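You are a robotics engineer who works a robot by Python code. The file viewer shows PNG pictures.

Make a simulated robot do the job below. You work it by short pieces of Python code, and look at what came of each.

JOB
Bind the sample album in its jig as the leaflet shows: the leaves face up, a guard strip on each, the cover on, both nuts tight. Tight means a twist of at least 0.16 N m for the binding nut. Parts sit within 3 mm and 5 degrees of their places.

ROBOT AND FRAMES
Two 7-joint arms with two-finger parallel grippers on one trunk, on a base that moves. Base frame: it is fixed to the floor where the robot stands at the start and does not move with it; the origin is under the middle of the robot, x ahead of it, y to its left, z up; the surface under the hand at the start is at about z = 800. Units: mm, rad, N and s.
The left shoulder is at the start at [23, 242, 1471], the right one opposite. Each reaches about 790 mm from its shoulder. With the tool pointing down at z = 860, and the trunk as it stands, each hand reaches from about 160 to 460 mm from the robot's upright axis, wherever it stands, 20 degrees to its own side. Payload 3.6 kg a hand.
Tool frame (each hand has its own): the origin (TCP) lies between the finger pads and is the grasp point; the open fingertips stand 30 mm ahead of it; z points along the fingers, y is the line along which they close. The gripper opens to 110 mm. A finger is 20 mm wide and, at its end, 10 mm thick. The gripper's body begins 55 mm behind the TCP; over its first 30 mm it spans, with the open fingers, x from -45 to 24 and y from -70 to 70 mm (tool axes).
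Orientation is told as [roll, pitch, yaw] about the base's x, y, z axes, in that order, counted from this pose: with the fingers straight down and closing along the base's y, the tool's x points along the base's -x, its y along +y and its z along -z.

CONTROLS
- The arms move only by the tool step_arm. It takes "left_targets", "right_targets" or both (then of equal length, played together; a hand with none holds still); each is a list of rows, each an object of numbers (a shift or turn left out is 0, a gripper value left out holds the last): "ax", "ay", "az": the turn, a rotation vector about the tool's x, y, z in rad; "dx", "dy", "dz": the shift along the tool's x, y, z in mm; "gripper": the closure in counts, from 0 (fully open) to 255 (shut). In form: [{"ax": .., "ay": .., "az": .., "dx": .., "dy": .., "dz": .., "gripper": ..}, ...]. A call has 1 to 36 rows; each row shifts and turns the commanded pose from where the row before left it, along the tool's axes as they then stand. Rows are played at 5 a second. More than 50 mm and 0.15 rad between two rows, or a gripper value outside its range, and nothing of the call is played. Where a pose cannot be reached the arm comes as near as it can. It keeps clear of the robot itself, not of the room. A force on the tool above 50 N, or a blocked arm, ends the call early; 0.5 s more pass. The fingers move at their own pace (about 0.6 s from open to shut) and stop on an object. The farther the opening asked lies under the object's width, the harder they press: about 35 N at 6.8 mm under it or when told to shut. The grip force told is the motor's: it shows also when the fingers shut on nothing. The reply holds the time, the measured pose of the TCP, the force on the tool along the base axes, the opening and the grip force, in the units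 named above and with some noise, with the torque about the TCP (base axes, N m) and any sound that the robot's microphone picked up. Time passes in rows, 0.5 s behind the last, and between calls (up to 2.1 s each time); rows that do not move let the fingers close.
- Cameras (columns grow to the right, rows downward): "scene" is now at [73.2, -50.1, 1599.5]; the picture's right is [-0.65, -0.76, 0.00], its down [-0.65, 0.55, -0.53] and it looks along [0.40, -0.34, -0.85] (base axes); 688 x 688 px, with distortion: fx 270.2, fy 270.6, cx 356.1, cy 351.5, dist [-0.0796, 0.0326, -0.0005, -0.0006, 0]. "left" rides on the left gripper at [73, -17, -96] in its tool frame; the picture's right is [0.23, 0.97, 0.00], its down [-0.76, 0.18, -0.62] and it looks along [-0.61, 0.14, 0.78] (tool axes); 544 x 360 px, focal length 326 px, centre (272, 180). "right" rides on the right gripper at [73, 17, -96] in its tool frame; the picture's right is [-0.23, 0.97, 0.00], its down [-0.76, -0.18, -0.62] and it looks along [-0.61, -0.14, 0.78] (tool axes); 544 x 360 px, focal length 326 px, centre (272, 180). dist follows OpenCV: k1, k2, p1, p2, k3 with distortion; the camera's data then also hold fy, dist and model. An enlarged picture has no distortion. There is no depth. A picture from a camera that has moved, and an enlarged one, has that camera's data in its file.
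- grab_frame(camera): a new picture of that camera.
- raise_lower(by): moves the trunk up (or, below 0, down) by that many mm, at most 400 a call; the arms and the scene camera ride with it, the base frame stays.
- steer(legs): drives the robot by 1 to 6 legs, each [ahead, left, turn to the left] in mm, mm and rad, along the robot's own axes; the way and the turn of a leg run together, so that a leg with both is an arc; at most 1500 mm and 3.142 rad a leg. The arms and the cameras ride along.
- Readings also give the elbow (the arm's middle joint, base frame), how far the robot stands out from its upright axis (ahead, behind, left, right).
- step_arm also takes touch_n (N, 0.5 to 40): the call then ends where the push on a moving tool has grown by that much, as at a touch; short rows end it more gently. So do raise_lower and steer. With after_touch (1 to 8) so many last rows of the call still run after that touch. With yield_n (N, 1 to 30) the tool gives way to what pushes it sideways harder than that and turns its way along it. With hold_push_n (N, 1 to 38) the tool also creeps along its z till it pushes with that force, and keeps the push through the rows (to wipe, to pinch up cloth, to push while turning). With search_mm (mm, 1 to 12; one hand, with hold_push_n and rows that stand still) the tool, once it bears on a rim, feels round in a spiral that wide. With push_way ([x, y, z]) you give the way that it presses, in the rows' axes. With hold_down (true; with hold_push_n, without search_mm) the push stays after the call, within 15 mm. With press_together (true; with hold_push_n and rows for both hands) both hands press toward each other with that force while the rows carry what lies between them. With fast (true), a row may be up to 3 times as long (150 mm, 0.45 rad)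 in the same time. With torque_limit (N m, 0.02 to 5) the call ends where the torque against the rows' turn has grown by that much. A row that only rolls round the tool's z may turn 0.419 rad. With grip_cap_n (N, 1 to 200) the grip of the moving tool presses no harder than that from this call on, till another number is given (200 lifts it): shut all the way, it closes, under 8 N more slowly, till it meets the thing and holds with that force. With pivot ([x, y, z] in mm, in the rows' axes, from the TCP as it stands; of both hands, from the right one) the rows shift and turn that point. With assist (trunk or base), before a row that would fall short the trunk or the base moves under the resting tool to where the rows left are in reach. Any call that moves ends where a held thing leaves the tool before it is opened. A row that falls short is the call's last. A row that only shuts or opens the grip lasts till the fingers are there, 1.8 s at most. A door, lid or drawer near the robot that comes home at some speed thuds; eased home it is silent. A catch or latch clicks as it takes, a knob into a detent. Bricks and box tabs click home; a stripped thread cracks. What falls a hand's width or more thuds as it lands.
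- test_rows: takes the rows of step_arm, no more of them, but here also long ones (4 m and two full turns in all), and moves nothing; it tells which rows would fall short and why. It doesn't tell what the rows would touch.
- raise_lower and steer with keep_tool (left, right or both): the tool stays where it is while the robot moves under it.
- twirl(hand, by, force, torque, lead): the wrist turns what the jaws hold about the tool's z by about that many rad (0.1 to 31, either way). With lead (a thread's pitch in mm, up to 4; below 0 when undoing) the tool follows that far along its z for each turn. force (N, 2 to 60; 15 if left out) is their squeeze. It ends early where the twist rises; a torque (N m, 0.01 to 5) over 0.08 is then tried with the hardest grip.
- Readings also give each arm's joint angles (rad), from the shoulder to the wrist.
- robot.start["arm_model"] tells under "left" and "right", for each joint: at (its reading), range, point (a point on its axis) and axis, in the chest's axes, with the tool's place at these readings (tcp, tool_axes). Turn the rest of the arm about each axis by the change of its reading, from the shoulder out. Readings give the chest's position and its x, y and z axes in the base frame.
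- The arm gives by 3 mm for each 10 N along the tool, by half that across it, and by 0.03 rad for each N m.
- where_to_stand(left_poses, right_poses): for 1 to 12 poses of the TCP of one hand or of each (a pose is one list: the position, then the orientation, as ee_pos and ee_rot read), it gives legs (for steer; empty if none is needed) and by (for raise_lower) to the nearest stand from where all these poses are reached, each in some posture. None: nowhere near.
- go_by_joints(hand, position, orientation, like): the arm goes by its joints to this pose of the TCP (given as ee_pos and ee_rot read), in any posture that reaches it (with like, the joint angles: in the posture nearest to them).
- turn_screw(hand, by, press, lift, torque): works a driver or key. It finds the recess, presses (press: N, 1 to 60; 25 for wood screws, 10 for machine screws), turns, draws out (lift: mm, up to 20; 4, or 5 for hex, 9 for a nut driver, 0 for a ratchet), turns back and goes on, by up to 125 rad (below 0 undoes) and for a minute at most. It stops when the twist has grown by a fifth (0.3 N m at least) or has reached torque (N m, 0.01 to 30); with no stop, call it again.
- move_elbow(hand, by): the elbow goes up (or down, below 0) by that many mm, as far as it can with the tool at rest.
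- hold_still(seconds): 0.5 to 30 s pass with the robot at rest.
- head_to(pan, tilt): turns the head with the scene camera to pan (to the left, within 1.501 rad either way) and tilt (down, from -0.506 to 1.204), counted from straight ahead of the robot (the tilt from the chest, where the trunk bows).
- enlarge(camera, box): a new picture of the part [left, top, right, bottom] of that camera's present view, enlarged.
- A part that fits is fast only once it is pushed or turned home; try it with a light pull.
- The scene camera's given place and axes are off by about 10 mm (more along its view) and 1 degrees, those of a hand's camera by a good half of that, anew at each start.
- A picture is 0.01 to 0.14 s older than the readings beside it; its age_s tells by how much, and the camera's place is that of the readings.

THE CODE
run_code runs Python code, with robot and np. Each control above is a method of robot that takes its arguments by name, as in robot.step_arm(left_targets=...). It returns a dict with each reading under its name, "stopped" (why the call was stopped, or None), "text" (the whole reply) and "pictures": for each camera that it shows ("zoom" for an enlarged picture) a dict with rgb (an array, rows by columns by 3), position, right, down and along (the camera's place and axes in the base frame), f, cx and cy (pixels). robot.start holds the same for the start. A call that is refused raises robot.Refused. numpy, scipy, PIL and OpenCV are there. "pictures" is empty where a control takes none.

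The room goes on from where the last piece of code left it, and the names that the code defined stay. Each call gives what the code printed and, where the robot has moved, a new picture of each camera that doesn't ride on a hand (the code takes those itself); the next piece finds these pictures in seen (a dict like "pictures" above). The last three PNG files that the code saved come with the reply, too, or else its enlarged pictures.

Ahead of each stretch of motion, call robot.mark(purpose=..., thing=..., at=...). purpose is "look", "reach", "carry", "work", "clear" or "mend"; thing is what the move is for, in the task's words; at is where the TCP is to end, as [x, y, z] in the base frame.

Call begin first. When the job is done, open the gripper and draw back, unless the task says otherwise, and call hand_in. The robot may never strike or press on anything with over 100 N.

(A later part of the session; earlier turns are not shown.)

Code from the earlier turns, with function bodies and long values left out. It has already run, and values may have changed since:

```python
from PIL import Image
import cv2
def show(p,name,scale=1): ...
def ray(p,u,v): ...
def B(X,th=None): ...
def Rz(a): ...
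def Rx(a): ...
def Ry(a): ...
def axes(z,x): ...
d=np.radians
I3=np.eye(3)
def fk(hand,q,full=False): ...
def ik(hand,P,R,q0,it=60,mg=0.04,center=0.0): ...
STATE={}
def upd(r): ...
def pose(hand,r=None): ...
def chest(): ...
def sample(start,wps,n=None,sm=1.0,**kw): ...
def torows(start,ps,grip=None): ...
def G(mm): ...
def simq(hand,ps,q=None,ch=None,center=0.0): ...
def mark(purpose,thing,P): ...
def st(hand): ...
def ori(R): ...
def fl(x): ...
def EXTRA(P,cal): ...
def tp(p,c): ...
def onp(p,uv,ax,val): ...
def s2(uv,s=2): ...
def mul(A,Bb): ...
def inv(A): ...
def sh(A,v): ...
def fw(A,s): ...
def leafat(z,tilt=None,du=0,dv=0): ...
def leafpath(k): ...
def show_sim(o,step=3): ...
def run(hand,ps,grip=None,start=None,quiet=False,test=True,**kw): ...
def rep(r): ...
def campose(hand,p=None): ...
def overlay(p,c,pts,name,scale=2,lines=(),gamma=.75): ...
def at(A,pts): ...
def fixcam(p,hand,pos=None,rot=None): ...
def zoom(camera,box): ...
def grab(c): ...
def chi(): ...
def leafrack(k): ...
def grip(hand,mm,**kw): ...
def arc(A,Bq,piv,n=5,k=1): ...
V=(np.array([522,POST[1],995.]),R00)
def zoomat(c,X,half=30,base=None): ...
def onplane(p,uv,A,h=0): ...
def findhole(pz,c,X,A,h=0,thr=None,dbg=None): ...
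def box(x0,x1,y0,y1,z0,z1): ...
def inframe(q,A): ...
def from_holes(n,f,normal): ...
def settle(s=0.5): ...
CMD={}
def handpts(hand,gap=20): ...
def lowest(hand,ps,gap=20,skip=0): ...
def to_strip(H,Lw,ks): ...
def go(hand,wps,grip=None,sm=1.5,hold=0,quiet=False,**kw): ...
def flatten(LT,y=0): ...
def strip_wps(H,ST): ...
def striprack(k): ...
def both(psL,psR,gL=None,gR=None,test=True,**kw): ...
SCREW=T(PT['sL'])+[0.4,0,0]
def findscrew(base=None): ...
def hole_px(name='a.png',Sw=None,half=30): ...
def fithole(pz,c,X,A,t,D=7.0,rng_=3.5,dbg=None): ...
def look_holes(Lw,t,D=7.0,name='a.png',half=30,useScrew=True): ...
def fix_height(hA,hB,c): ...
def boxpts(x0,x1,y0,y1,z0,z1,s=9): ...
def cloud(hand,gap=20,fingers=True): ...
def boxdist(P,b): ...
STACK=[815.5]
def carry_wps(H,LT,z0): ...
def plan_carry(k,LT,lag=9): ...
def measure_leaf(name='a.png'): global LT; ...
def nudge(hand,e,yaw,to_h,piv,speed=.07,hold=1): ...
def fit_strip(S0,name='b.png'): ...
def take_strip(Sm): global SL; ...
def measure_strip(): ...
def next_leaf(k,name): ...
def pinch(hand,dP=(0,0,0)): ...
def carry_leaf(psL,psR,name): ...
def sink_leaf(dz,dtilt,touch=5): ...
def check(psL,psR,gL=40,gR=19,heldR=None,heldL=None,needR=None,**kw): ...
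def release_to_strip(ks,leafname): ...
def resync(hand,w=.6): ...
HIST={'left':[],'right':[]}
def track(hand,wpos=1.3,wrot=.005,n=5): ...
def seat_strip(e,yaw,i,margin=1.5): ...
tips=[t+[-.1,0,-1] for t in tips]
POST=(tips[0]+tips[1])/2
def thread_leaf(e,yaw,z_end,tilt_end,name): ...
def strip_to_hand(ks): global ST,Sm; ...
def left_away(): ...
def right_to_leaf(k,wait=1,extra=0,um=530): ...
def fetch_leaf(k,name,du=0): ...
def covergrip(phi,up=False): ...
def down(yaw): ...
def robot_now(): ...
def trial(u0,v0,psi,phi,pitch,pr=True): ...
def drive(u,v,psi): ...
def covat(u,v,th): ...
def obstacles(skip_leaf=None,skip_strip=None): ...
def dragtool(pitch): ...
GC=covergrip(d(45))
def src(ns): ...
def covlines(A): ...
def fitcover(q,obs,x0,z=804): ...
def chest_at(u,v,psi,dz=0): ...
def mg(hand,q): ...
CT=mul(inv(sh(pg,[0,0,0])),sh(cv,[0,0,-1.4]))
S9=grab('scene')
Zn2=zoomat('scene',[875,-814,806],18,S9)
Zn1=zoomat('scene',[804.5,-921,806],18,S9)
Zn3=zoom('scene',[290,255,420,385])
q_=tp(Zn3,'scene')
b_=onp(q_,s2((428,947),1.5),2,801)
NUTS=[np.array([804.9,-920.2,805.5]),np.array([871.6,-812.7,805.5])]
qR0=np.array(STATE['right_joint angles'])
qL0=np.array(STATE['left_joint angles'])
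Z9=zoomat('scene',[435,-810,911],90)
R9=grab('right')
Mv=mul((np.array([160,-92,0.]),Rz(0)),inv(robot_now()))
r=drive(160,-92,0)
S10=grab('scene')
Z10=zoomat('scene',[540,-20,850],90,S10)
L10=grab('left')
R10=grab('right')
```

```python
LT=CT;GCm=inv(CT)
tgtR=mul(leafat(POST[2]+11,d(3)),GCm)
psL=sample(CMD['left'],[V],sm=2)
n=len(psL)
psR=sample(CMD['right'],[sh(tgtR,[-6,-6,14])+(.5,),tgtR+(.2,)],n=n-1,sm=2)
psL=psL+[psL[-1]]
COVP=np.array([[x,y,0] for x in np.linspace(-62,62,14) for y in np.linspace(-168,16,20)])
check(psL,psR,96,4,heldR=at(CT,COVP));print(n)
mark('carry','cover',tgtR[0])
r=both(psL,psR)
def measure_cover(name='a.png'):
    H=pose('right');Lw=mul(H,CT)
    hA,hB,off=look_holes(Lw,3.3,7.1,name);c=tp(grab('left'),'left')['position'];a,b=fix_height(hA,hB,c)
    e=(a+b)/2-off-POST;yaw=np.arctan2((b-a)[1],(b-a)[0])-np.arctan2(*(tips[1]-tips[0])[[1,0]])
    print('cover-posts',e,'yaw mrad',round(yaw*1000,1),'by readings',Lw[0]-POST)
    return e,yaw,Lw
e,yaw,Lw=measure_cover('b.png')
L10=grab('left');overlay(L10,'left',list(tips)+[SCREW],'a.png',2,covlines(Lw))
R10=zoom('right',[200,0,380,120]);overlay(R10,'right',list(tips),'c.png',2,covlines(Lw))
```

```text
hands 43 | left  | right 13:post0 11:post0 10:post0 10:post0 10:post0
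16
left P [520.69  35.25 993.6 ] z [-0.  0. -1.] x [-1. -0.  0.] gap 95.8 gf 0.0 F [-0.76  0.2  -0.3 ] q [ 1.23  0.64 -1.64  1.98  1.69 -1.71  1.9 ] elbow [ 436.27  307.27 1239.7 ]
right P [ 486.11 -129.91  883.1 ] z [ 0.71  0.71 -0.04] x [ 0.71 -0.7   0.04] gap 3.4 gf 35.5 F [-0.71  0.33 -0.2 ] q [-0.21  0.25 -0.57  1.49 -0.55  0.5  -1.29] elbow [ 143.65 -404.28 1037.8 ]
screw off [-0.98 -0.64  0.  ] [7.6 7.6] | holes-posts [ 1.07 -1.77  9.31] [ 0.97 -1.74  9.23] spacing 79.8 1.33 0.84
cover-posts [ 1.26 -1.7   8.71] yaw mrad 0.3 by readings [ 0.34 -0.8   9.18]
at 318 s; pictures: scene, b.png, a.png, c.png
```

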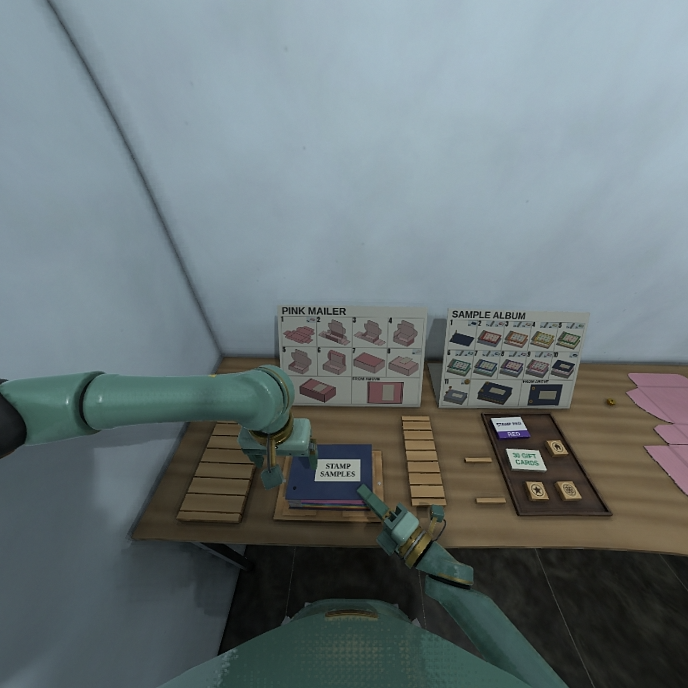

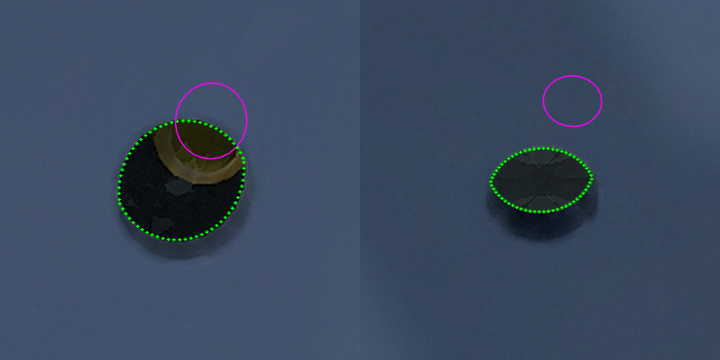

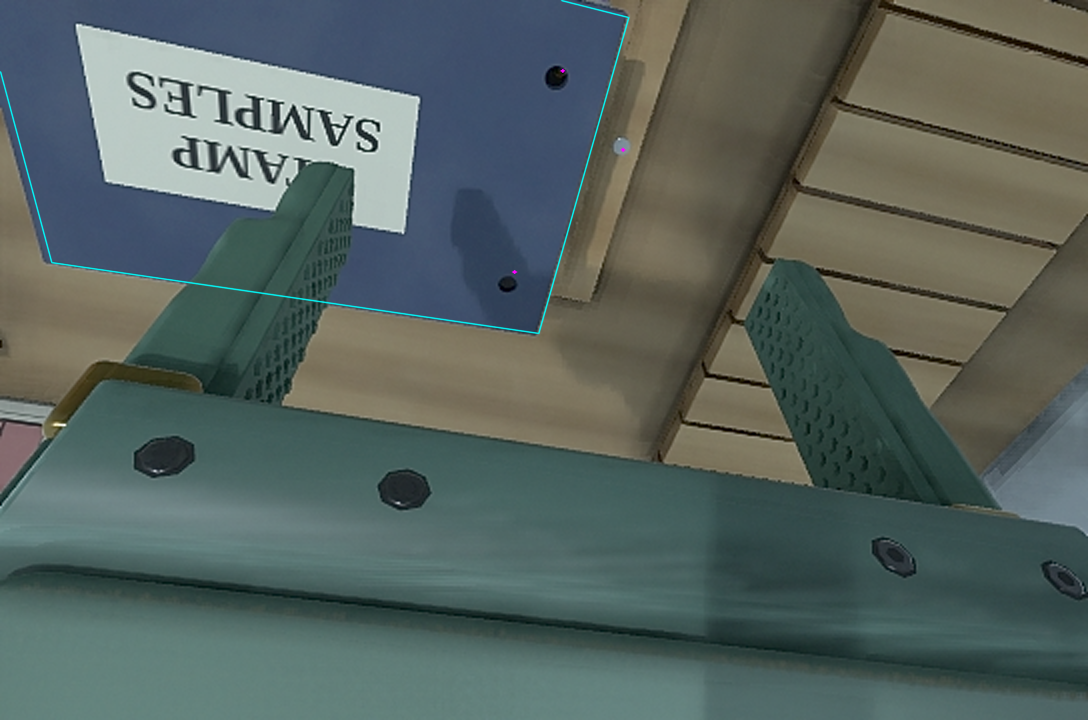

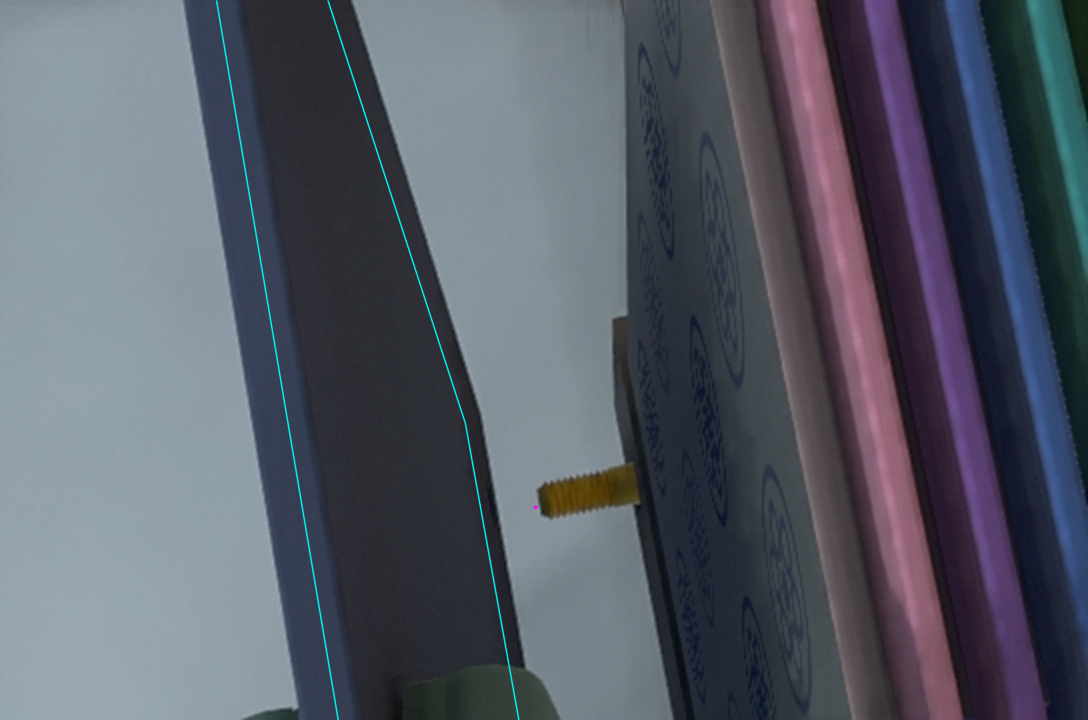

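```python
mark('carry','cover',CMD['right'][0]-[e[0],e[1],e[2]-3.5])
r=nudge('right',e+[0,.3,0],yaw,3.8,CT[0])
e,yaw,Lw=measure_cover('b.png');st('right')
R10=zoom('right',[250,50,340,110]);overlay(R10,'right',list(tips),'c.png',1.5,covlines(Lw))
```

```text
screw off [-0.49 -0.76  0.  ] [7.7 7.5] | holes-posts [-0.94 -0.7   6.04] [-1.43 -0.83  6.01] spacing 79.4 1.35 0.87
cover-posts [-0.46 -0.59  4.32] yaw mrad -1.7 by readings [-0.58 -0.    5.94]
right P [ 485.19 -129.12  879.7 ] z [ 0.71  0.71 -0.04] x [ 0.71 -0.7   0.04] gap 3.4 gf 35.3 F [ 0.19  0.31 -2.  ] q [-0.21  0.24 -0.57  1.47 -0.55  0.52 -1.31] elbow [ 143.26 -400.15 1036.7 ]
at 319 s; pictures: scene, b.png, c.png
```

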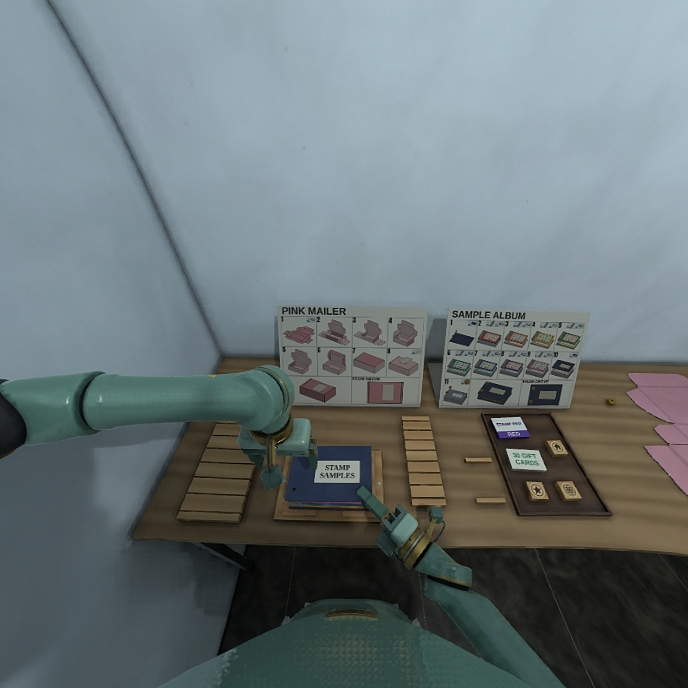

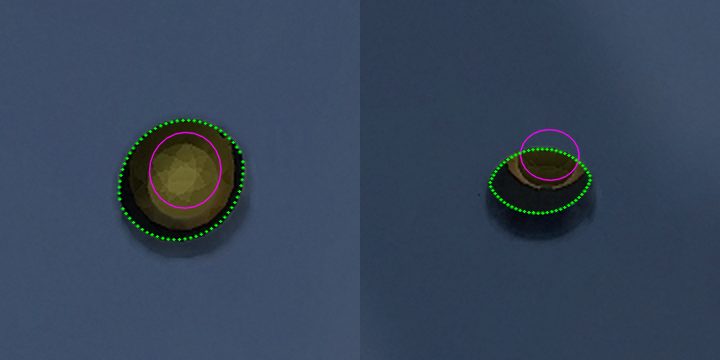

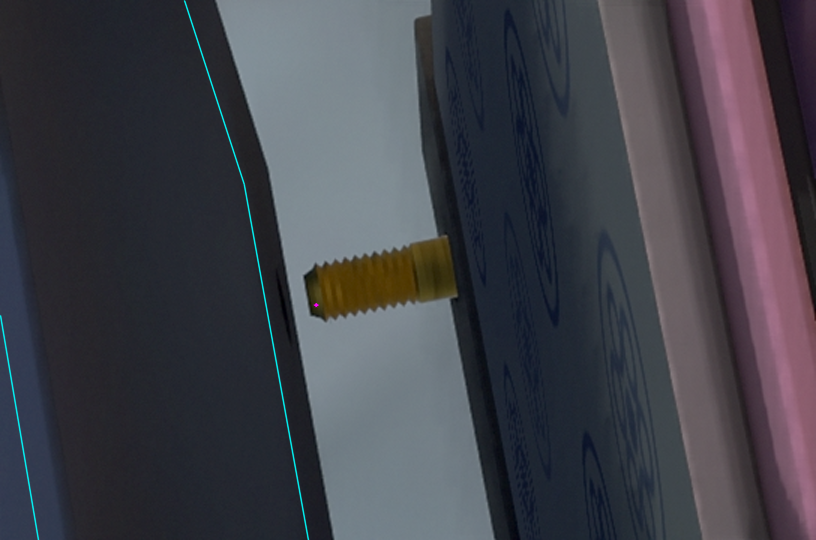

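```python
e2=np.array([-0.75,-0.4,4.3])
C0=CMD['right'];piv=CT[0];c=at(C0,piv)[0];R=Rz(0.001)@C0[1];out=[]
for h,tl,k in((2.2,0,.03),(-4,0,.06),(855.2-POST[2],d(4.5),.14)):
    R2=Rx(-tl)@R;c2=c-[e2[0],e2[1],e2[2]-h];out.append((c2-R2@piv,R2,k))
mark('carry','cover',out[-1][0])
r=go('right',out,sm=1,touch_n=5);print(STATE['right_torque'],mul(pose('right'),CT)[0])
pl=zoom('left',[190,10,400,170]);show(pl,'b.png',1.5)
R10=zoom('right',[220,20,400,140]);show(R10,'c.png',1.5)
```

```text
right P [ 485.74 -128.42  877.7 ] z [ 0.7   0.71 -0.09] x [ 0.71 -0.7   0.09] gap 3.4 gf 34.3 F [-0.16  0.81 -0.6 ] q [-0.21  0.26 -0.58  1.51 -0.56  0.43 -1.29] elbow [ 144.53 -404.97 1035.8 ]
[0.04, -0.01, 0.01] [546.08  34.74 856.47]
at 322 s; pictures: scene, b.png, c.png
```

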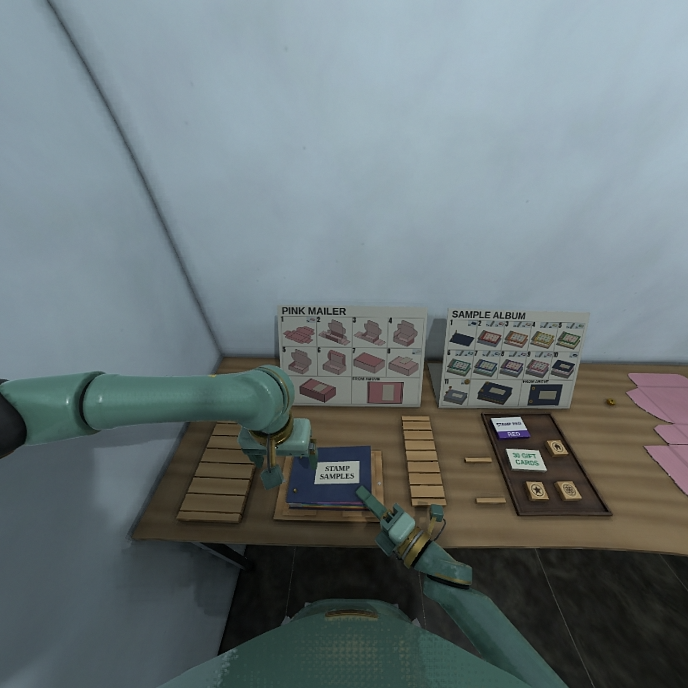

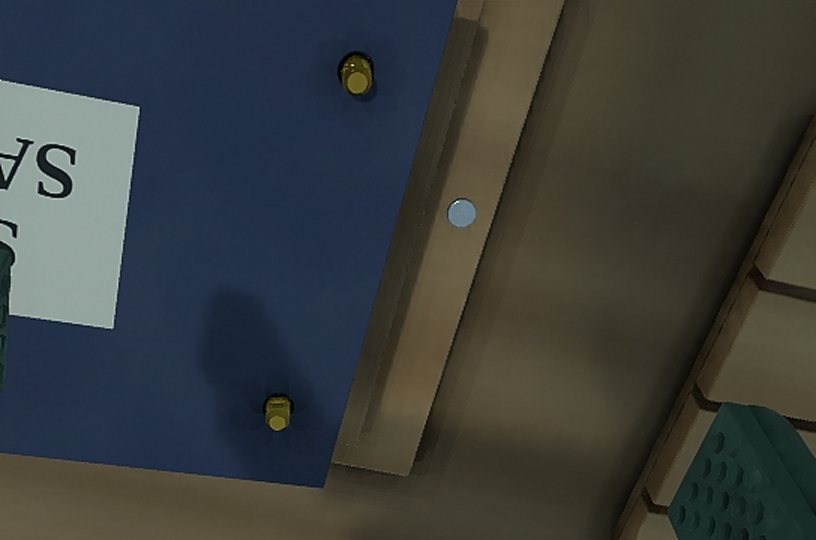

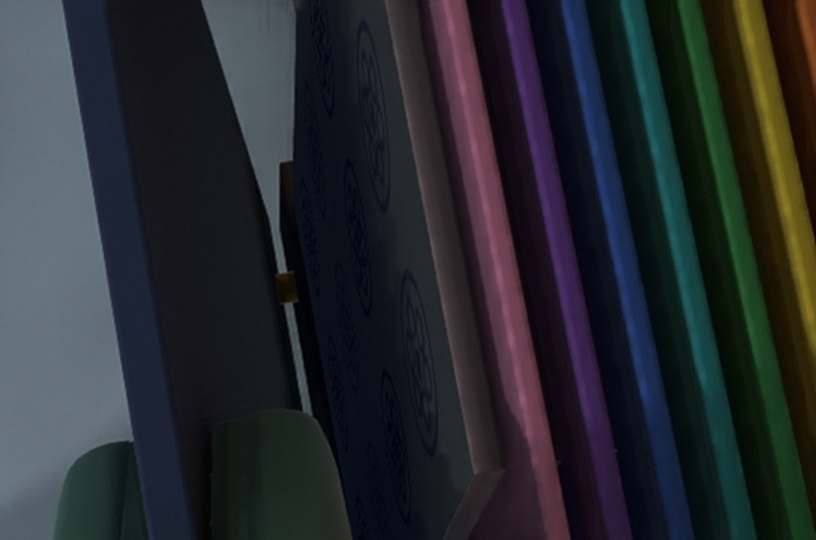

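```python
pts=fk('right',np.array(STATE['right_joint angles']),True)[2];Pt=fk('right',np.array(STATE['right_joint angles']))[0]
print([round(np.linalg.norm(pts[i+1]-pts[i])) for i in range(6)],np.linalg.norm(pts[3]-pts[1]),np.linalg.norm(pts[5]-pts[3]),np.linalg.norm(Pt-pts[5]),pts[1])
def nutgrip(N,yaw,lean=0,h=2.0):
    """tool over a nut; yaw of down(); lean about the closing axis toward the camera's side; finger ends h over the nut's foot"""
    R=down(d(yaw));R=R@Ry(-d(lean));c=np.array([N[0],N[1],N[2]])
    return (c-R@[0,0,30+h-4.7],R)
a=nutgrip(NUTS[1],90,12);print(a)
gR=[nutgrip(NUTS[1],90,12),nutgrip(NUTS[1]+[0,-45,0],90,0)];gL=nutgrip(NUTS[0],-45,0)
def P6(A): return fl(B(A[0]))+ori(A[1])
w=robot.where_to_stand(left_poses=[P6(gL)],right_poses=[P6(x_) for x_ in gR]);print({k:v for k,v in w.items() if k in('legs','by','text')})
CH1=mul(inv((np.array([102.2,-808.42,0]),Rz(d(.8)))),(np.array([140.01,-809.89,1231.6]),Rz(d(.8))@Ry(.111)))
def chest_low(u,v,psi): return mul((np.array([u,v,0.]),Rz(d(psi))),CH1)
qR0=np.array(STATE['right_joint angles']);qL0=np.array(STATE['left_joint angles'])
for u_,v_ in[(160,-760),(160,-820),(200,-760),(200,-820),(230,-790)]:
  for nm,chf in(('now',chest_at),('low',chest_low)):
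    Mv=mul((np.array([u_,v_,0.]),Rz(0)),inv(robot_now()));ch=chf(u_,v_,0);dz=[0,0,0 if nm=='now' else -110]
    sR=sh(mul(Mv,sh(fw(CMD['right'],-50),[0,0,100])),dz);sL=sh(mul(Mv,CMD['left']),dz)
    oR=simq('right',sample(sR,[fw(gR[0],-80)]+gR),qR0,ch)
    oL=simq('left',sample(sL,[fw(gL,-80),gL]),qL0,ch)
    print(u_,v_,nm,'R',oR[-1][0].round(2),round(max(o[1] for o in oR),1),'| L',oL[-1][0].round(2),round(max(o[1] for o in oL),1))
```

```text
[68, 94, 220, 97, 196, 55] 313.34931740730696 289.51123807578267 189.90760605304956 [  19.49 -241.5     0.3 ]
(array([ 871.6 , -818.38,  832.2 ]), array([[-0.  , -1.  ,  0.  ],
       [-0.98,  0.  ,  0.21],
       [-0.21,  0.  , -0.98]]))
{'text': 'legs: [[150.0, -750.0, 0.0]]\nby: -200.0', 'legs': [[150.0, -750.0, 0.0]], 'by': -200.0}
160 -760 now R [ 1.01  0.02 -0.94  0.54  0.93 -1.44 -0.7 ] 147.9 | L [ 1.07 -0.36 -1.39  0.27  1.32 -1.12  0.26] 157.3
160 -760 low R [ 1.21 -0.05 -0.66  0.47  0.88 -1.67 -0.69] 99.9 | L [ 1.36 -0.36 -1.82  0.36  1.89 -1.28  0.39] 114.0
160 -820 now R [ 1.15 -0.24 -1.05  0.07  0.94 -1.2  -0.81] 156.3 | L [ 1.1  -0.36 -1.09  0.12  0.9  -1.22  0.22] 160.7
160 -820 low R [ 1.34 -0.23 -0.75  0.12  0.87 -1.44 -0.76] 104.8 | L [ 1.33 -0.36 -1.57  0.27  1.71 -1.34  0.26] 80.7
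200 -760 now R [ 1.13 -0.17 -0.9   0.07  0.9  -1.22 -0.91] 113.9 | L [ 1.05 -0.36 -1.4   0.3   1.31 -1.16  0.32] 135.8
200 -760 low R [ 1.17 -0.07 -0.61  0.47  0.89 -1.7  -0.69] 64.9 | L [ 1.34 -0.36 -1.76  0.38  1.83 -1.32  0.47] 93.4
200 -820 now R [ 1.13 -0.25 -0.99  0.07  0.92 -1.21 -0.81] 125.8 | L [ 1.07 -0.36 -1.07  0.12  0.92 -1.24  0.24] 142.4
200 -820 low R [ 1.34 -0.26 -0.7   0.07  0.86 -1.44 -0.77] 74.8 | L [ 1.29 -0.36 -1.47  0.32  1.61 -1.41  0.34] 56.8
230 -790 now R [ 0.99 -0.07 -0.91  0.47  0.91 -1.44 -0.66] 100.6 | L [ 1.03 -0.36 -1.39  0.29  1.32 -1.19  0.3 ] 103.3
230 -790 low R [ 1.28 -0.22 -0.62  0.15  0.88 -1.51 -0.78] 38.1 | L [ 1.34 -0.36 -1.81  0.41  1.91 -1.37  0.47] 61.1
at 322 s; pictures: scene
```

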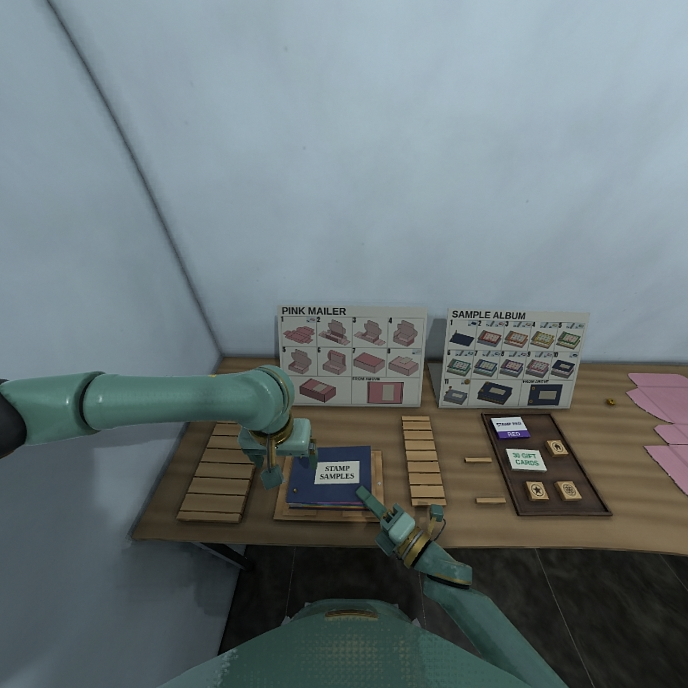

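```python
S11=grab('scene');q_=tp(S11,'scene');print(q_['position'],q_['along'],robot_now()[0])
for row in(598,615):
    print(row,[ (onp(q_,(352,row),2,z_)-robot_now()[0]).round() for z_ in(0,200,400,600,800,1000,1200)])
q_=tp(S9,'scene');print(q_['position'])
for row in(609,640):
    print(row,[ (onp(q_,(352,row),2,z_)-[102.2,-808.4,0]).round() for z_ in(0,200,400,600,800,1000,1200)])
Za_=zoom('scene',[250,520,450,688]);show(Za_,'a.png',1.2)
Image.fromarray(cv2.resize((255*(S9['rgb'][520:688,230:470]/255.)**.6).astype(np.uint8),None,fx=4,fy=4,interpolation=cv2.INTER_CUBIC)).save('b.png')
print(robot.start['text'])
```

```text
[ 296.48  -95.32 1485.3 ] [ 0.73  0.   -0.69] [157.36 -98.67   0.  ]
598 [array([214.,   2.,   0.]), array([204.,   3., 200.]), array([194.,   3., 400.]), array([184.,   3., 600.]), array([174.,   3., 800.]), array([ 164.,    3., 1000.]), array([ 154.,    3., 1200.])]
615 [array([163.,   1.,   0.]), array([160.,   1., 200.]), array([157.,   2., 400.]), array([153.,   2., 600.]), array([150.,   2., 800.]), array([ 147.,    3., 1000.]), array([ 144.,    3., 1200.])]
[ 268.74 -806.47 1374.3 ]
609 [array([205.,   1.,   0.]), array([200.,   1., 200.]), array([194.,   1., 400.]), array([188.,   1., 600.]), array([183.,   1., 800.]), array([ 177.,    2., 1000.]), array([ 171.,    2., 1200.])]
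640 [array([126.,  -2.,   0.]), array([132.,  -1., 200.]), array([138.,  -1., 400.]), array([144.,  -0., 600.]), array([150.,   0., 800.]), array([ 156.,    1., 1000.]), array([ 161.,    1., 1200.])]
t: 0.0
left_ee_pos: [346.8, -43.0, 1149.8]
left_ee_rot: [0.0, 0.002, 0.0]
left_ft_force: [-0.5, 0.0, -1.0]
left_torque: [0.02, -0.02, 0.03]
left_finger_gap: 110.0
left_finger_force: 0.0
left_joint angles: [0.834, 0.031, -1.175, 1.658, 1.749, -2.438, 2.278]
left_elbow: [263.2, 224.6, 1266.5]
right_ee_pos: [368.2, -429.0, 1107.1]
right_ee_rot: [0.0, 0.0, 0.001]
right_ft_force: [0.1, -1.2, -0.2]
right_torque: [0.0, -0.01, -0.01]
right_finger_gap: 109.9
right_finger_force: 0.0
right_joint angles: [0.23, 0.284, 0.354, 1.754, 2.065, 2.847, 1.541]
right_elbow: [114.4, -339.7, 1183.6]
trunk travel left (down, up): [-584.0, 179.0]
robot x, y, heading: [1.9, 0.2, -0.001]
stands out: [414.0, 270.0, 305.0, 499.0]
chest position: [4.3, 0.9, 1470.4]
chest axes: [[1.0, 0.0, -0.0094], [0.0, 1.0, 0.0002], [0.0094, -0.0002, 1.0]]
head pan, tilt: [-0.705, 1.014]
at 322 s; pictures: a.png, b.png
```

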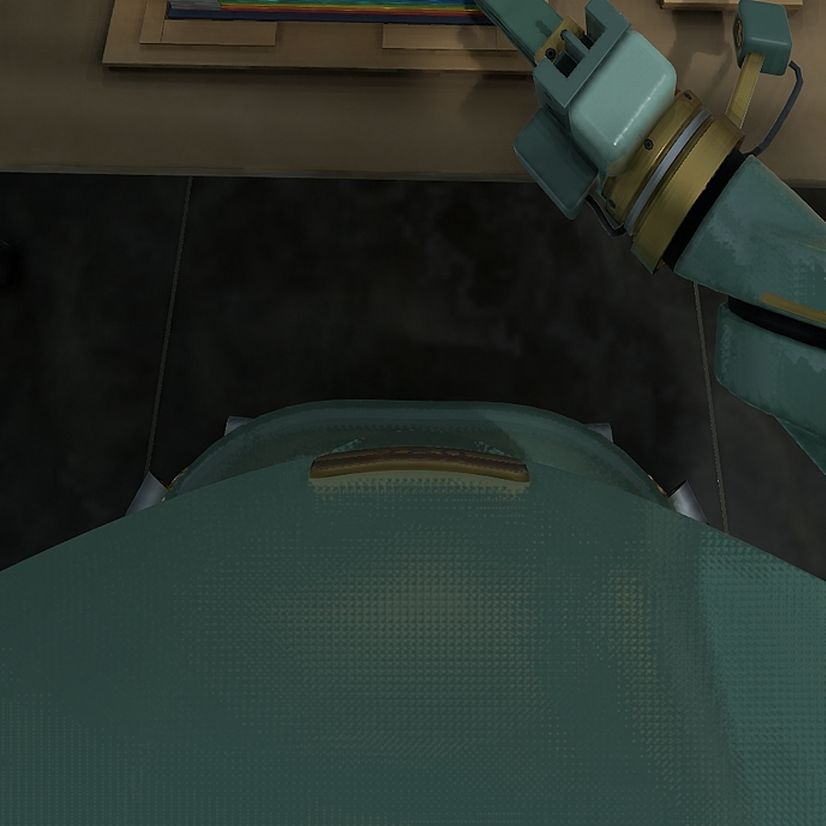

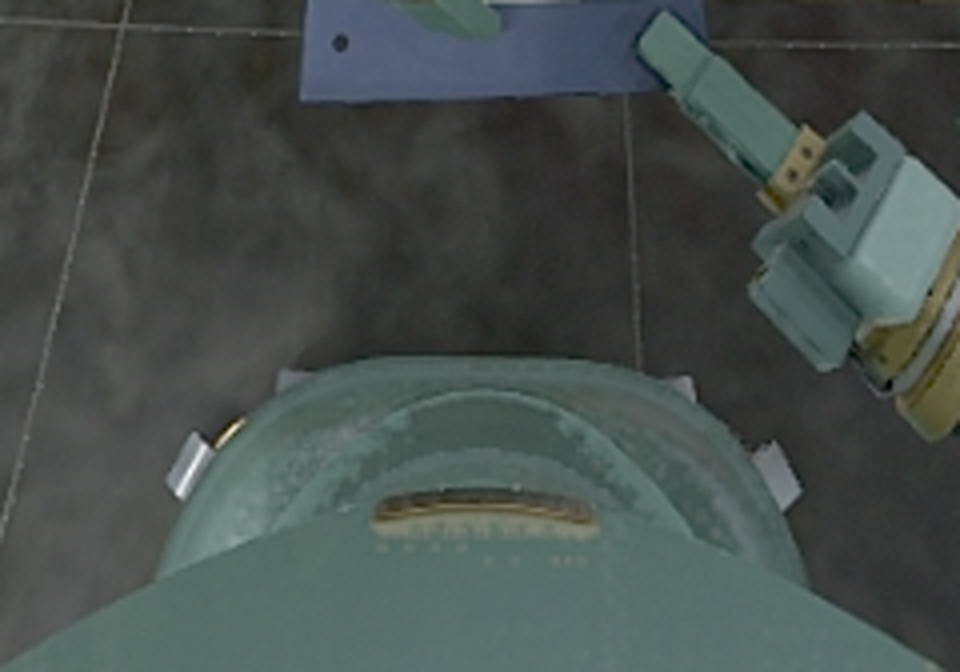

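```python
def chest_model(u,v,psi,z):
    p_=np.interp(z,[1030,1130,1231.6,1340,1470],[.255,.18,.111,.046,.009])
    return mul((np.array([u,v,0.]),Rz(d(psi))),(np.array([340*np.sin(p_),0,z]),Ry(p_)))
def jpath(hand,qa,qb,n=6,ch=None,k=1):
    ch=ch or chest();return [mul(ch,fk(hand,qa+(qb-qa)*t))+(k,) for t in np.linspace(0,1,n+1)[1:]]
H0=CMD['right'];H1=sh(fw(H0,-46),[0,0,-1]);qR0=np.array(STATE['right_joint angles'])
q1=simq('right',sample(H0,[H1]))[-1][0]
RW2=(np.array([470,-270,930.]),down(d(60))@Ry(-d(10)))
ch=chest();qb,ep,er=ik('right',*mul(inv(ch),RW2),np.array([.4,.4,-.7,1.6,.7,-1.6,-.5]));print(q1.round(2),qb.round(2),ep,er)
err=mul(H1,inv(mul(ch,fk('right',q1))));print(err[0])
w=[H1+(.6,)]+jpath('right',q1,qb,8)
psRet=[H0]+sample(H0,w,sm=2);print(len(psRet))
STACK[0]=854
for (P_,R_),o in zip(psRet,simq('right',psRet)): print(P_.round(),R_[:,2].round(2),o[0].round(2),round(o[1],1))
check([],psRet[4:],96,12)
print(robot.test_rows(right_targets=torows(H0,psRet))['text'])
N2b=NUTS[1]+down(d(60))[:,0]*88
gR=[nutgrip(NUTS[1],60,25),nutgrip(N2b,60,0)];gL=nutgrip(NUTS[0],0,0);print(N2b)
for u_,v_,z_ in[(225,-900,1130),(240,-900,1130),(240,-900,1180),(225,-900,1080)]:
    Mv=mul((np.array([u_,v_,0.]),Rz(0)),inv(robot_now()));ch=chest_model(u_,v_,0,z_)
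    sR=mul(Mv,psRet[-1]);sL=mul(Mv,CMD['left'])
    oR=simq('right',sample(sR,[fw(gR[0],-70)]+gR),simq('right',[sR],qb,ch)[0][0],ch)
    oL=simq('left',sample(sL,[fw(gL,-70),gL]),simq('left',[sL],None,ch)[0][0],ch)
    print(u_,v_,z_,'R',oR[0][0].round(2),oR[-1][0].round(2),round(max(o[1] for o in oR),1),oR[-1][3].round(),'\n   L',oL[0][0].round(2),oL[-1][0].round(2),round(max(o[1] for o in oL),1),oL[-1][3].round())
```

```text
[-0.32  0.33 -0.53  1.6  -0.56  0.47 -1.32] [-0.02  0.3  -0.35  2.13  1.18 -2.25  0.28] 0.003930166605098485 1.0332147544880334e-05
[ 0.  0. -0.]
20
[ 485. -126.  878.] [ 0.71  0.7  -0.09] [-0.21  0.25 -0.58  1.51 -0.56  0.42 -1.29] 0.0
[ 480. -131.  879.] [ 0.71  0.7  -0.09] [-0.23  0.26 -0.58  1.52 -0.56  0.43 -1.29] 0.0
[ 469. -143.  880.] [ 0.71  0.7  -0.09] [-0.27  0.29 -0.56  1.56 -0.56  0.44 -1.3 ] 0.0
[ 463. -158.  880.] [ 0.72  0.68 -0.11] [-0.31  0.32 -0.53  1.6  -0.54  0.42 -1.28] 0.0
[ 472. -171.  879.] [ 0.76  0.64 -0.16] [-0.31  0.32 -0.52  1.63 -0.49  0.33 -1.2 ] 0.0
[ 490. -182.  876.] [ 0.79  0.57 -0.22] [-0.3   0.32 -0.51  1.66 -0.43  0.19 -1.1 ] 0.0
[ 504. -192.  874.] [ 0.81  0.51 -0.29] [-0.28  0.32 -0.5   1.69 -0.35  0.04 -1.  ] 0.0
[ 516. -203.  871.] [ 0.81  0.46 -0.36] [-0.26  0.33 -0.5   1.71 -0.26 -0.1  -0.9 ] 0.0
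[ 524. -212.  868.] [ 0.81  0.41 -0.43] [-0.24  0.34 -0.5   1.74 -0.16 -0.25 -0.82] 0.0
[ 530. -220.  866.] [ 0.79  0.36 -0.5 ] [-0.22  0.34 -0.5   1.77 -0.05 -0.39 -0.74] 0.0
[ 533. -227.  865.] [ 0.76  0.33 -0.57] [-0.2   0.34 -0.49  1.8   0.06 -0.54 -0.68] 0.0
[ 534. -233.  864.] [ 0.71  0.3  -0.63] [-0.19  0.33 -0.47  1.83  0.17 -0.69 -0.61] 0.0
[ 532. -237.  864.] [ 0.66  0.28 -0.7 ] [-0.18  0.32 -0.45  1.86  0.29 -0.85 -0.54] 0.0
[ 528. -241.  867.] [ 0.59  0.26 -0.76] [-0.17  0.3  -0.42  1.89  0.4  -1.02 -0.47] 0.0
[ 520. -243.  871.] [ 0.51  0.25 -0.82] [-0.16  0.27 -0.38  1.93  0.51 -1.21 -0.39] 0.0
[ 511. -246.  878.] [ 0.42  0.24 -0.88] [-0.14  0.24 -0.34  1.97  0.63 -1.42 -0.3 ] 0.0
[ 498. -250.  889.] [ 0.31  0.23 -0.92] [-0.13  0.21 -0.31  2.01  0.76 -1.67 -0.19] 0.0
[ 485. -258.  907.] [ 0.2   0.2  -0.96] [-0.11  0.17 -0.26  2.07  0.9  -1.97 -0.05] 0.0
[ 474. -266.  923.] [ 0.12  0.17 -0.98] [-0.08  0.13 -0.23  2.11  1.04 -2.23  0.08] 0.0
[ 470. -270.  930.] [ 0.09  0.15 -0.98] [-0.07  0.11 -0.21  2.13  1.1  -2.36  0.14] 0.0
hands 142 | left  | right 
every row is in reach
[ 827.6  -888.91  805.5 ]
225 -900 1130 R [ 0.93  0.68 -0.72  2.47  2.44 -2.72  1.54] [ 1.25 -0.34 -0.41  0.61  0.93 -2.11  0.19] 12.5 [  573. -1026.  1012.] 
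   L [ 1.85  0.65 -1.49  2.19  2.38 -2.01  2.21] [ 1.48 -0.09 -1.42  0.82  1.84 -1.83  1.47] 0.0 [ 603. -714. 1049.]
240 -900 1130 R [ 0.93  0.68 -0.72  2.47  2.44 -2.72  1.54] [ 1.16 -0.33 -0.4   0.79  0.97 -2.25  0.29] 12.9 [  577. -1030.   987.] 
   L [ 1.85  0.65 -1.49  2.19  2.38 -2.01  2.21] [ 1.47 -0.04 -1.44  0.94  1.85 -1.84  1.55] 0.0 [ 620. -699. 1046.]
240 -900 1180 R [ 0.61  0.62 -0.63  2.47  2.2  -2.76  1.38] [ 1.21 -0.34 -0.48  0.46  0.85 -1.87  0.06] 0.0 [  574. -1024.  1059.] 
   L [ 1.68  0.65 -1.53  2.17  2.2  -1.96  2.15] [ 1.37 -0.12 -1.45  0.72  1.74 -1.7   1.37] 0.0 [ 598. -725. 1076.]
225 -900 1080 R [ 1.22  0.7  -0.76  2.47  2.68 -2.68  1.67] [ 1.26 -0.36 -0.32  0.84  1.07 -2.47  0.42] 18.9 [  580. -1023.   954.] 
   L [ 2.03  0.65 -1.46  2.19  2.57 -2.05  2.25] [ 1.6  -0.02 -1.42  0.99  1.96 -1.95  1.63] 0.0 [ 624. -694. 1022.]
at 322 s; pictures: scene
```

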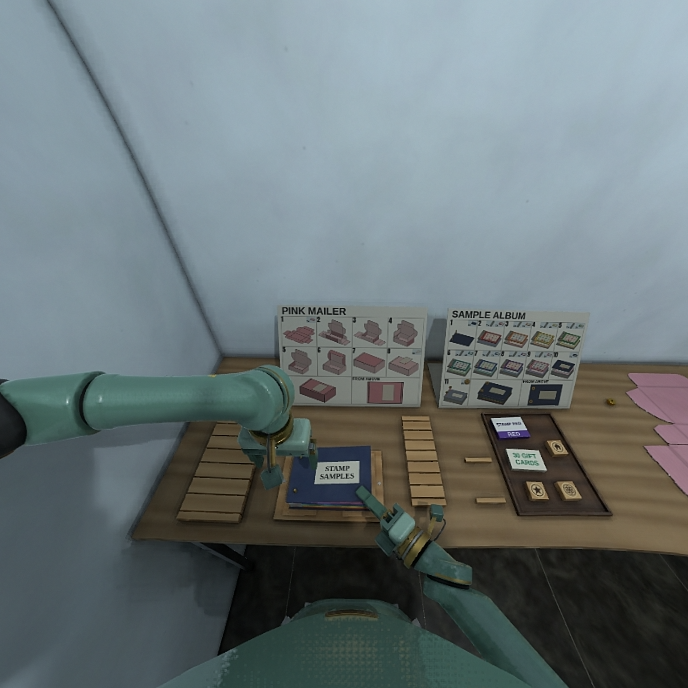

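```python
ch=chest()
RW2=(np.array([610,-270,925.]),axes([.5,.35,-.79],[-.0,-.9,-.4]))
qb,ep,er=ik('right',*mul(inv(ch),RW2),np.array([.3,.3,-.6,1.5,.6,-1.3,-.5]));print(qb.round(2),ep)
w=[H1+(.55,)]+jpath('right',q1,qb,8)
psRet=[H0]+sample(H0,w,sm=2)
LW2=(np.array([620,5,960.]),down(0))
psLr=[CMD['left']]*4+sample(CMD['left'],[LW2+(.4,)],sm=2);print(len(psRet),len(psLr))
for (P_,R_),o in zip(psRet,simq('right',psRet)): print(P_.round(),R_[:,2].round(2),o[0].round(2),round(o[1],1))
O=obstacles();O['stack']=[484,609,-133,52,800,850];cl=cloud('right',11)
print([min((round(boxdist(at(p_,cl),v)),k) for k,v in O.items()) for p_ in psRet])
check(psLr,psRet,96,11)
for u_,v_,z_ in[(240,-900,1180),(240,-900,1150),(240,-880,1160),(230,-890,1140)]:
    Mv=mul((np.array([u_,v_,0.]),Rz(0)),inv(robot_now()));ch=chest_model(u_,v_,0,z_)
    sR=mul(Mv,psRet[-1]);sL=mul(Mv,LW2)
    oR=simq('right',sample(sR,[fw(gR[0],-70)]+gR),simq('right',[sR],qb,ch)[0][0],ch)
    oL=simq('left',sample(sL,[fw(gL,-70),gL]),simq('left',[sL],None,ch)[0][0],ch)
    print(u_,v_,z_,'R',oR[0][0].round(2),oR[-1][0].round(2),round(max(o[1] for o in oR),1),round(min(o[0][3] for o in oR),2),oR[-1][3].round(),'\n   L',oL[0][0].round(2),oL[-1][0].round(2),round(max(o[1] for o in oL),1),oL[-1][3].round())
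chl=chest_model(157.4,-98.6,0,1160);o=simq('left',[LW2],simq('left',psLr)[-1][0],chl)[0];print(o[0].round(2),o[3])
```

```text
[ 0.18  0.49 -0.48  1.82  0.89 -1.22 -0.59] 0.0021794803408845503
15 13
[ 485. -126.  878.] [ 0.71  0.7  -0.09] [-0.21  0.25 -0.58  1.51 -0.56  0.42 -1.29] 0.0
[ 481. -130.  879.] [ 0.71  0.7  -0.09] [-0.23  0.26 -0.58  1.52 -0.56  0.43 -1.29] 0.0
[ 470. -141.  880.] [ 0.71  0.7  -0.09] [-0.26  0.29 -0.56  1.55 -0.56  0.44 -1.3 ] 0.0
[ 465. -157.  881.] [ 0.72  0.69 -0.11] [-0.3   0.31 -0.54  1.59 -0.54  0.43 -1.28] 0.0
[ 481. -174.  881.] [ 0.75  0.64 -0.15] [-0.29  0.33 -0.52  1.62 -0.5   0.34 -1.21] 0.0
[ 510. -192.  881.] [ 0.79  0.57 -0.21] [-0.25  0.34 -0.51  1.64 -0.43  0.19 -1.09] 0.0
[ 536. -208.  881.] [ 0.81  0.51 -0.28] [-0.19  0.37 -0.52  1.66 -0.34  0.03 -0.96] 0.0
[ 558. -223.  882.] [ 0.82  0.45 -0.35] [-0.13  0.41 -0.54  1.68 -0.23 -0.14 -0.84] 0.0
[ 576. -236.  884.] [ 0.81  0.41 -0.43] [-0.06  0.45 -0.58  1.7  -0.09 -0.3  -0.74] 0.0
[ 590. -247.  887.] [ 0.78  0.37 -0.5 ] [ 0.01  0.5  -0.62  1.73  0.08 -0.46 -0.66] 0.0
[ 601. -256.  893.] [ 0.74  0.35 -0.58] [ 0.08  0.54 -0.65  1.75  0.27 -0.61 -0.59] 0.0
[ 608. -262.  900.] [ 0.67  0.34 -0.66] [ 0.15  0.58 -0.67  1.77  0.46 -0.77 -0.53] 0.0
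[ 610. -267.  911.] [ 0.59  0.34 -0.73] [ 0.23  0.61 -0.69  1.8   0.67 -0.93 -0.48] 0.0
[ 610. -269.  921.] [ 0.53  0.35 -0.77] [ 0.28  0.64 -0.7   1.81  0.82 -1.04 -0.45] 0.0
[ 610. -270.  925.] [ 0.5   0.35 -0.79] [ 0.3   0.64 -0.7   1.82  0.88 -1.09 -0.43] 0.0
[(5, 'stack'), (6, 'stack'), (11, 'stack'), (12, 'stack'), (20, 'stack'), (33, 'srack'), (26, 'srack'), (30, 'srack'), (37, 'srack'), (43, 'srack'), (46, 'srack'), (53, 'srack'), (63, 'srack'), (72, 'srack'), (76, 'srack')]
hands 105 | left  | right 1:stack 3:stack 7:stack 9:stack
240 -900 1180 R [ 0.48  0.53 -0.42  2.22  1.27 -1.89 -0.05] [ 1.23 -0.3  -0.67  0.46  1.04 -1.85  0.1 ] 0.0 0.46 [  578. -1031.  1062.] 
   L [ 1.59  0.45 -1.51  1.72  2.09 -1.94  1.89] [ 1.38 -0.12 -1.48  0.72  1.76 -1.69  1.37] 0.0 [ 598. -725. 1078.]
240 -900 1150 R [ 0.57  0.54 -0.42  2.28  1.39 -2.02  0.08] [ 1.21 -0.25 -0.68  0.69  1.17 -2.07  0.27] 0.0 0.69 [  585. -1047.  1018.] 
   L [ 1.67  0.46 -1.5   1.76  2.17 -1.98  1.94] [ 1.44 -0.06 -1.47  0.87  1.82 -1.77  1.48] 0.0 [ 613. -707. 1060.]
240 -880 1160 R [ 0.54  0.53 -0.42  2.26  1.35 -1.98  0.04] [ 1.17 -0.2  -0.67  0.74  1.16 -2.08  0.25] 0.0 0.74 [  581. -1041.  1016.] 
   L [ 1.65  0.47 -1.51  1.76  2.15 -1.97  1.93] [ 1.43 -0.16 -1.48  0.71  1.8  -1.73  1.42] 0.0 [ 603. -718. 1069.]
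230 -890 1140 R [ 0.61  0.55 -0.42  2.29  1.43 -2.05  0.12] [ 1.25 -0.23 -0.68  0.68  1.2  -2.08  0.26] 0.0 0.68 [  582. -1042.  1014.] 
   L [ 1.71  0.47 -1.5   1.77  2.21 -2.    1.96] [ 1.47 -0.12 -1.46  0.77  1.84 -1.78  1.44] 0.0 [ 604. -715. 1058.]
[ 1.66  0.52 -1.5   1.83  2.17 -1.98  1.95] [ 514.72  274.36 1138.07]
at 322 s; pictures: none, as the robot has not moved
```

```python
mark('clear','cover',psRet[-1][0])
r=both(psLr,psRet,gL={6:G(42)},gR={0:G(11),6:G(42)})
S12=grab('scene');Z12=zoomat('scene',[546,-30,850],62,S12)
cvj=(np.array([POST[0],POST[1],853.6]),I3)
overlay(Z12,'scene',list(tips)+[SCREW],'b.png',1.5,covlines(cvj))
L12=grab('left');show(L12,'a.png',1.5);R12=grab('right');show(R12,'c.png',1.5)
```

```text
left P [618.89   4.69 959.1 ] z [-0.  0. -1.] x [-1. -0.  0.] gap 41.8 gf 0.1 F [0.09 0.04 0.4 ] q [ 1.2   0.4  -1.57  1.45  1.69 -1.63  1.58] elbow [ 465.85  238.85 1219.1 ]
right P [ 609.32 -271.13  925.  ] z [ 0.5   0.35 -0.79] x [-0.   -0.91 -0.41] gap 42.3 gf 0.0 F [-0.83  0.83 -1.4 ] q [ 0.28  0.63 -0.67  1.82  0.88 -1.11 -0.45] elbow [ 278.83 -511.71 1089.5 ]
at 326 s; pictures: scene, b.png, a.png, c.png
```

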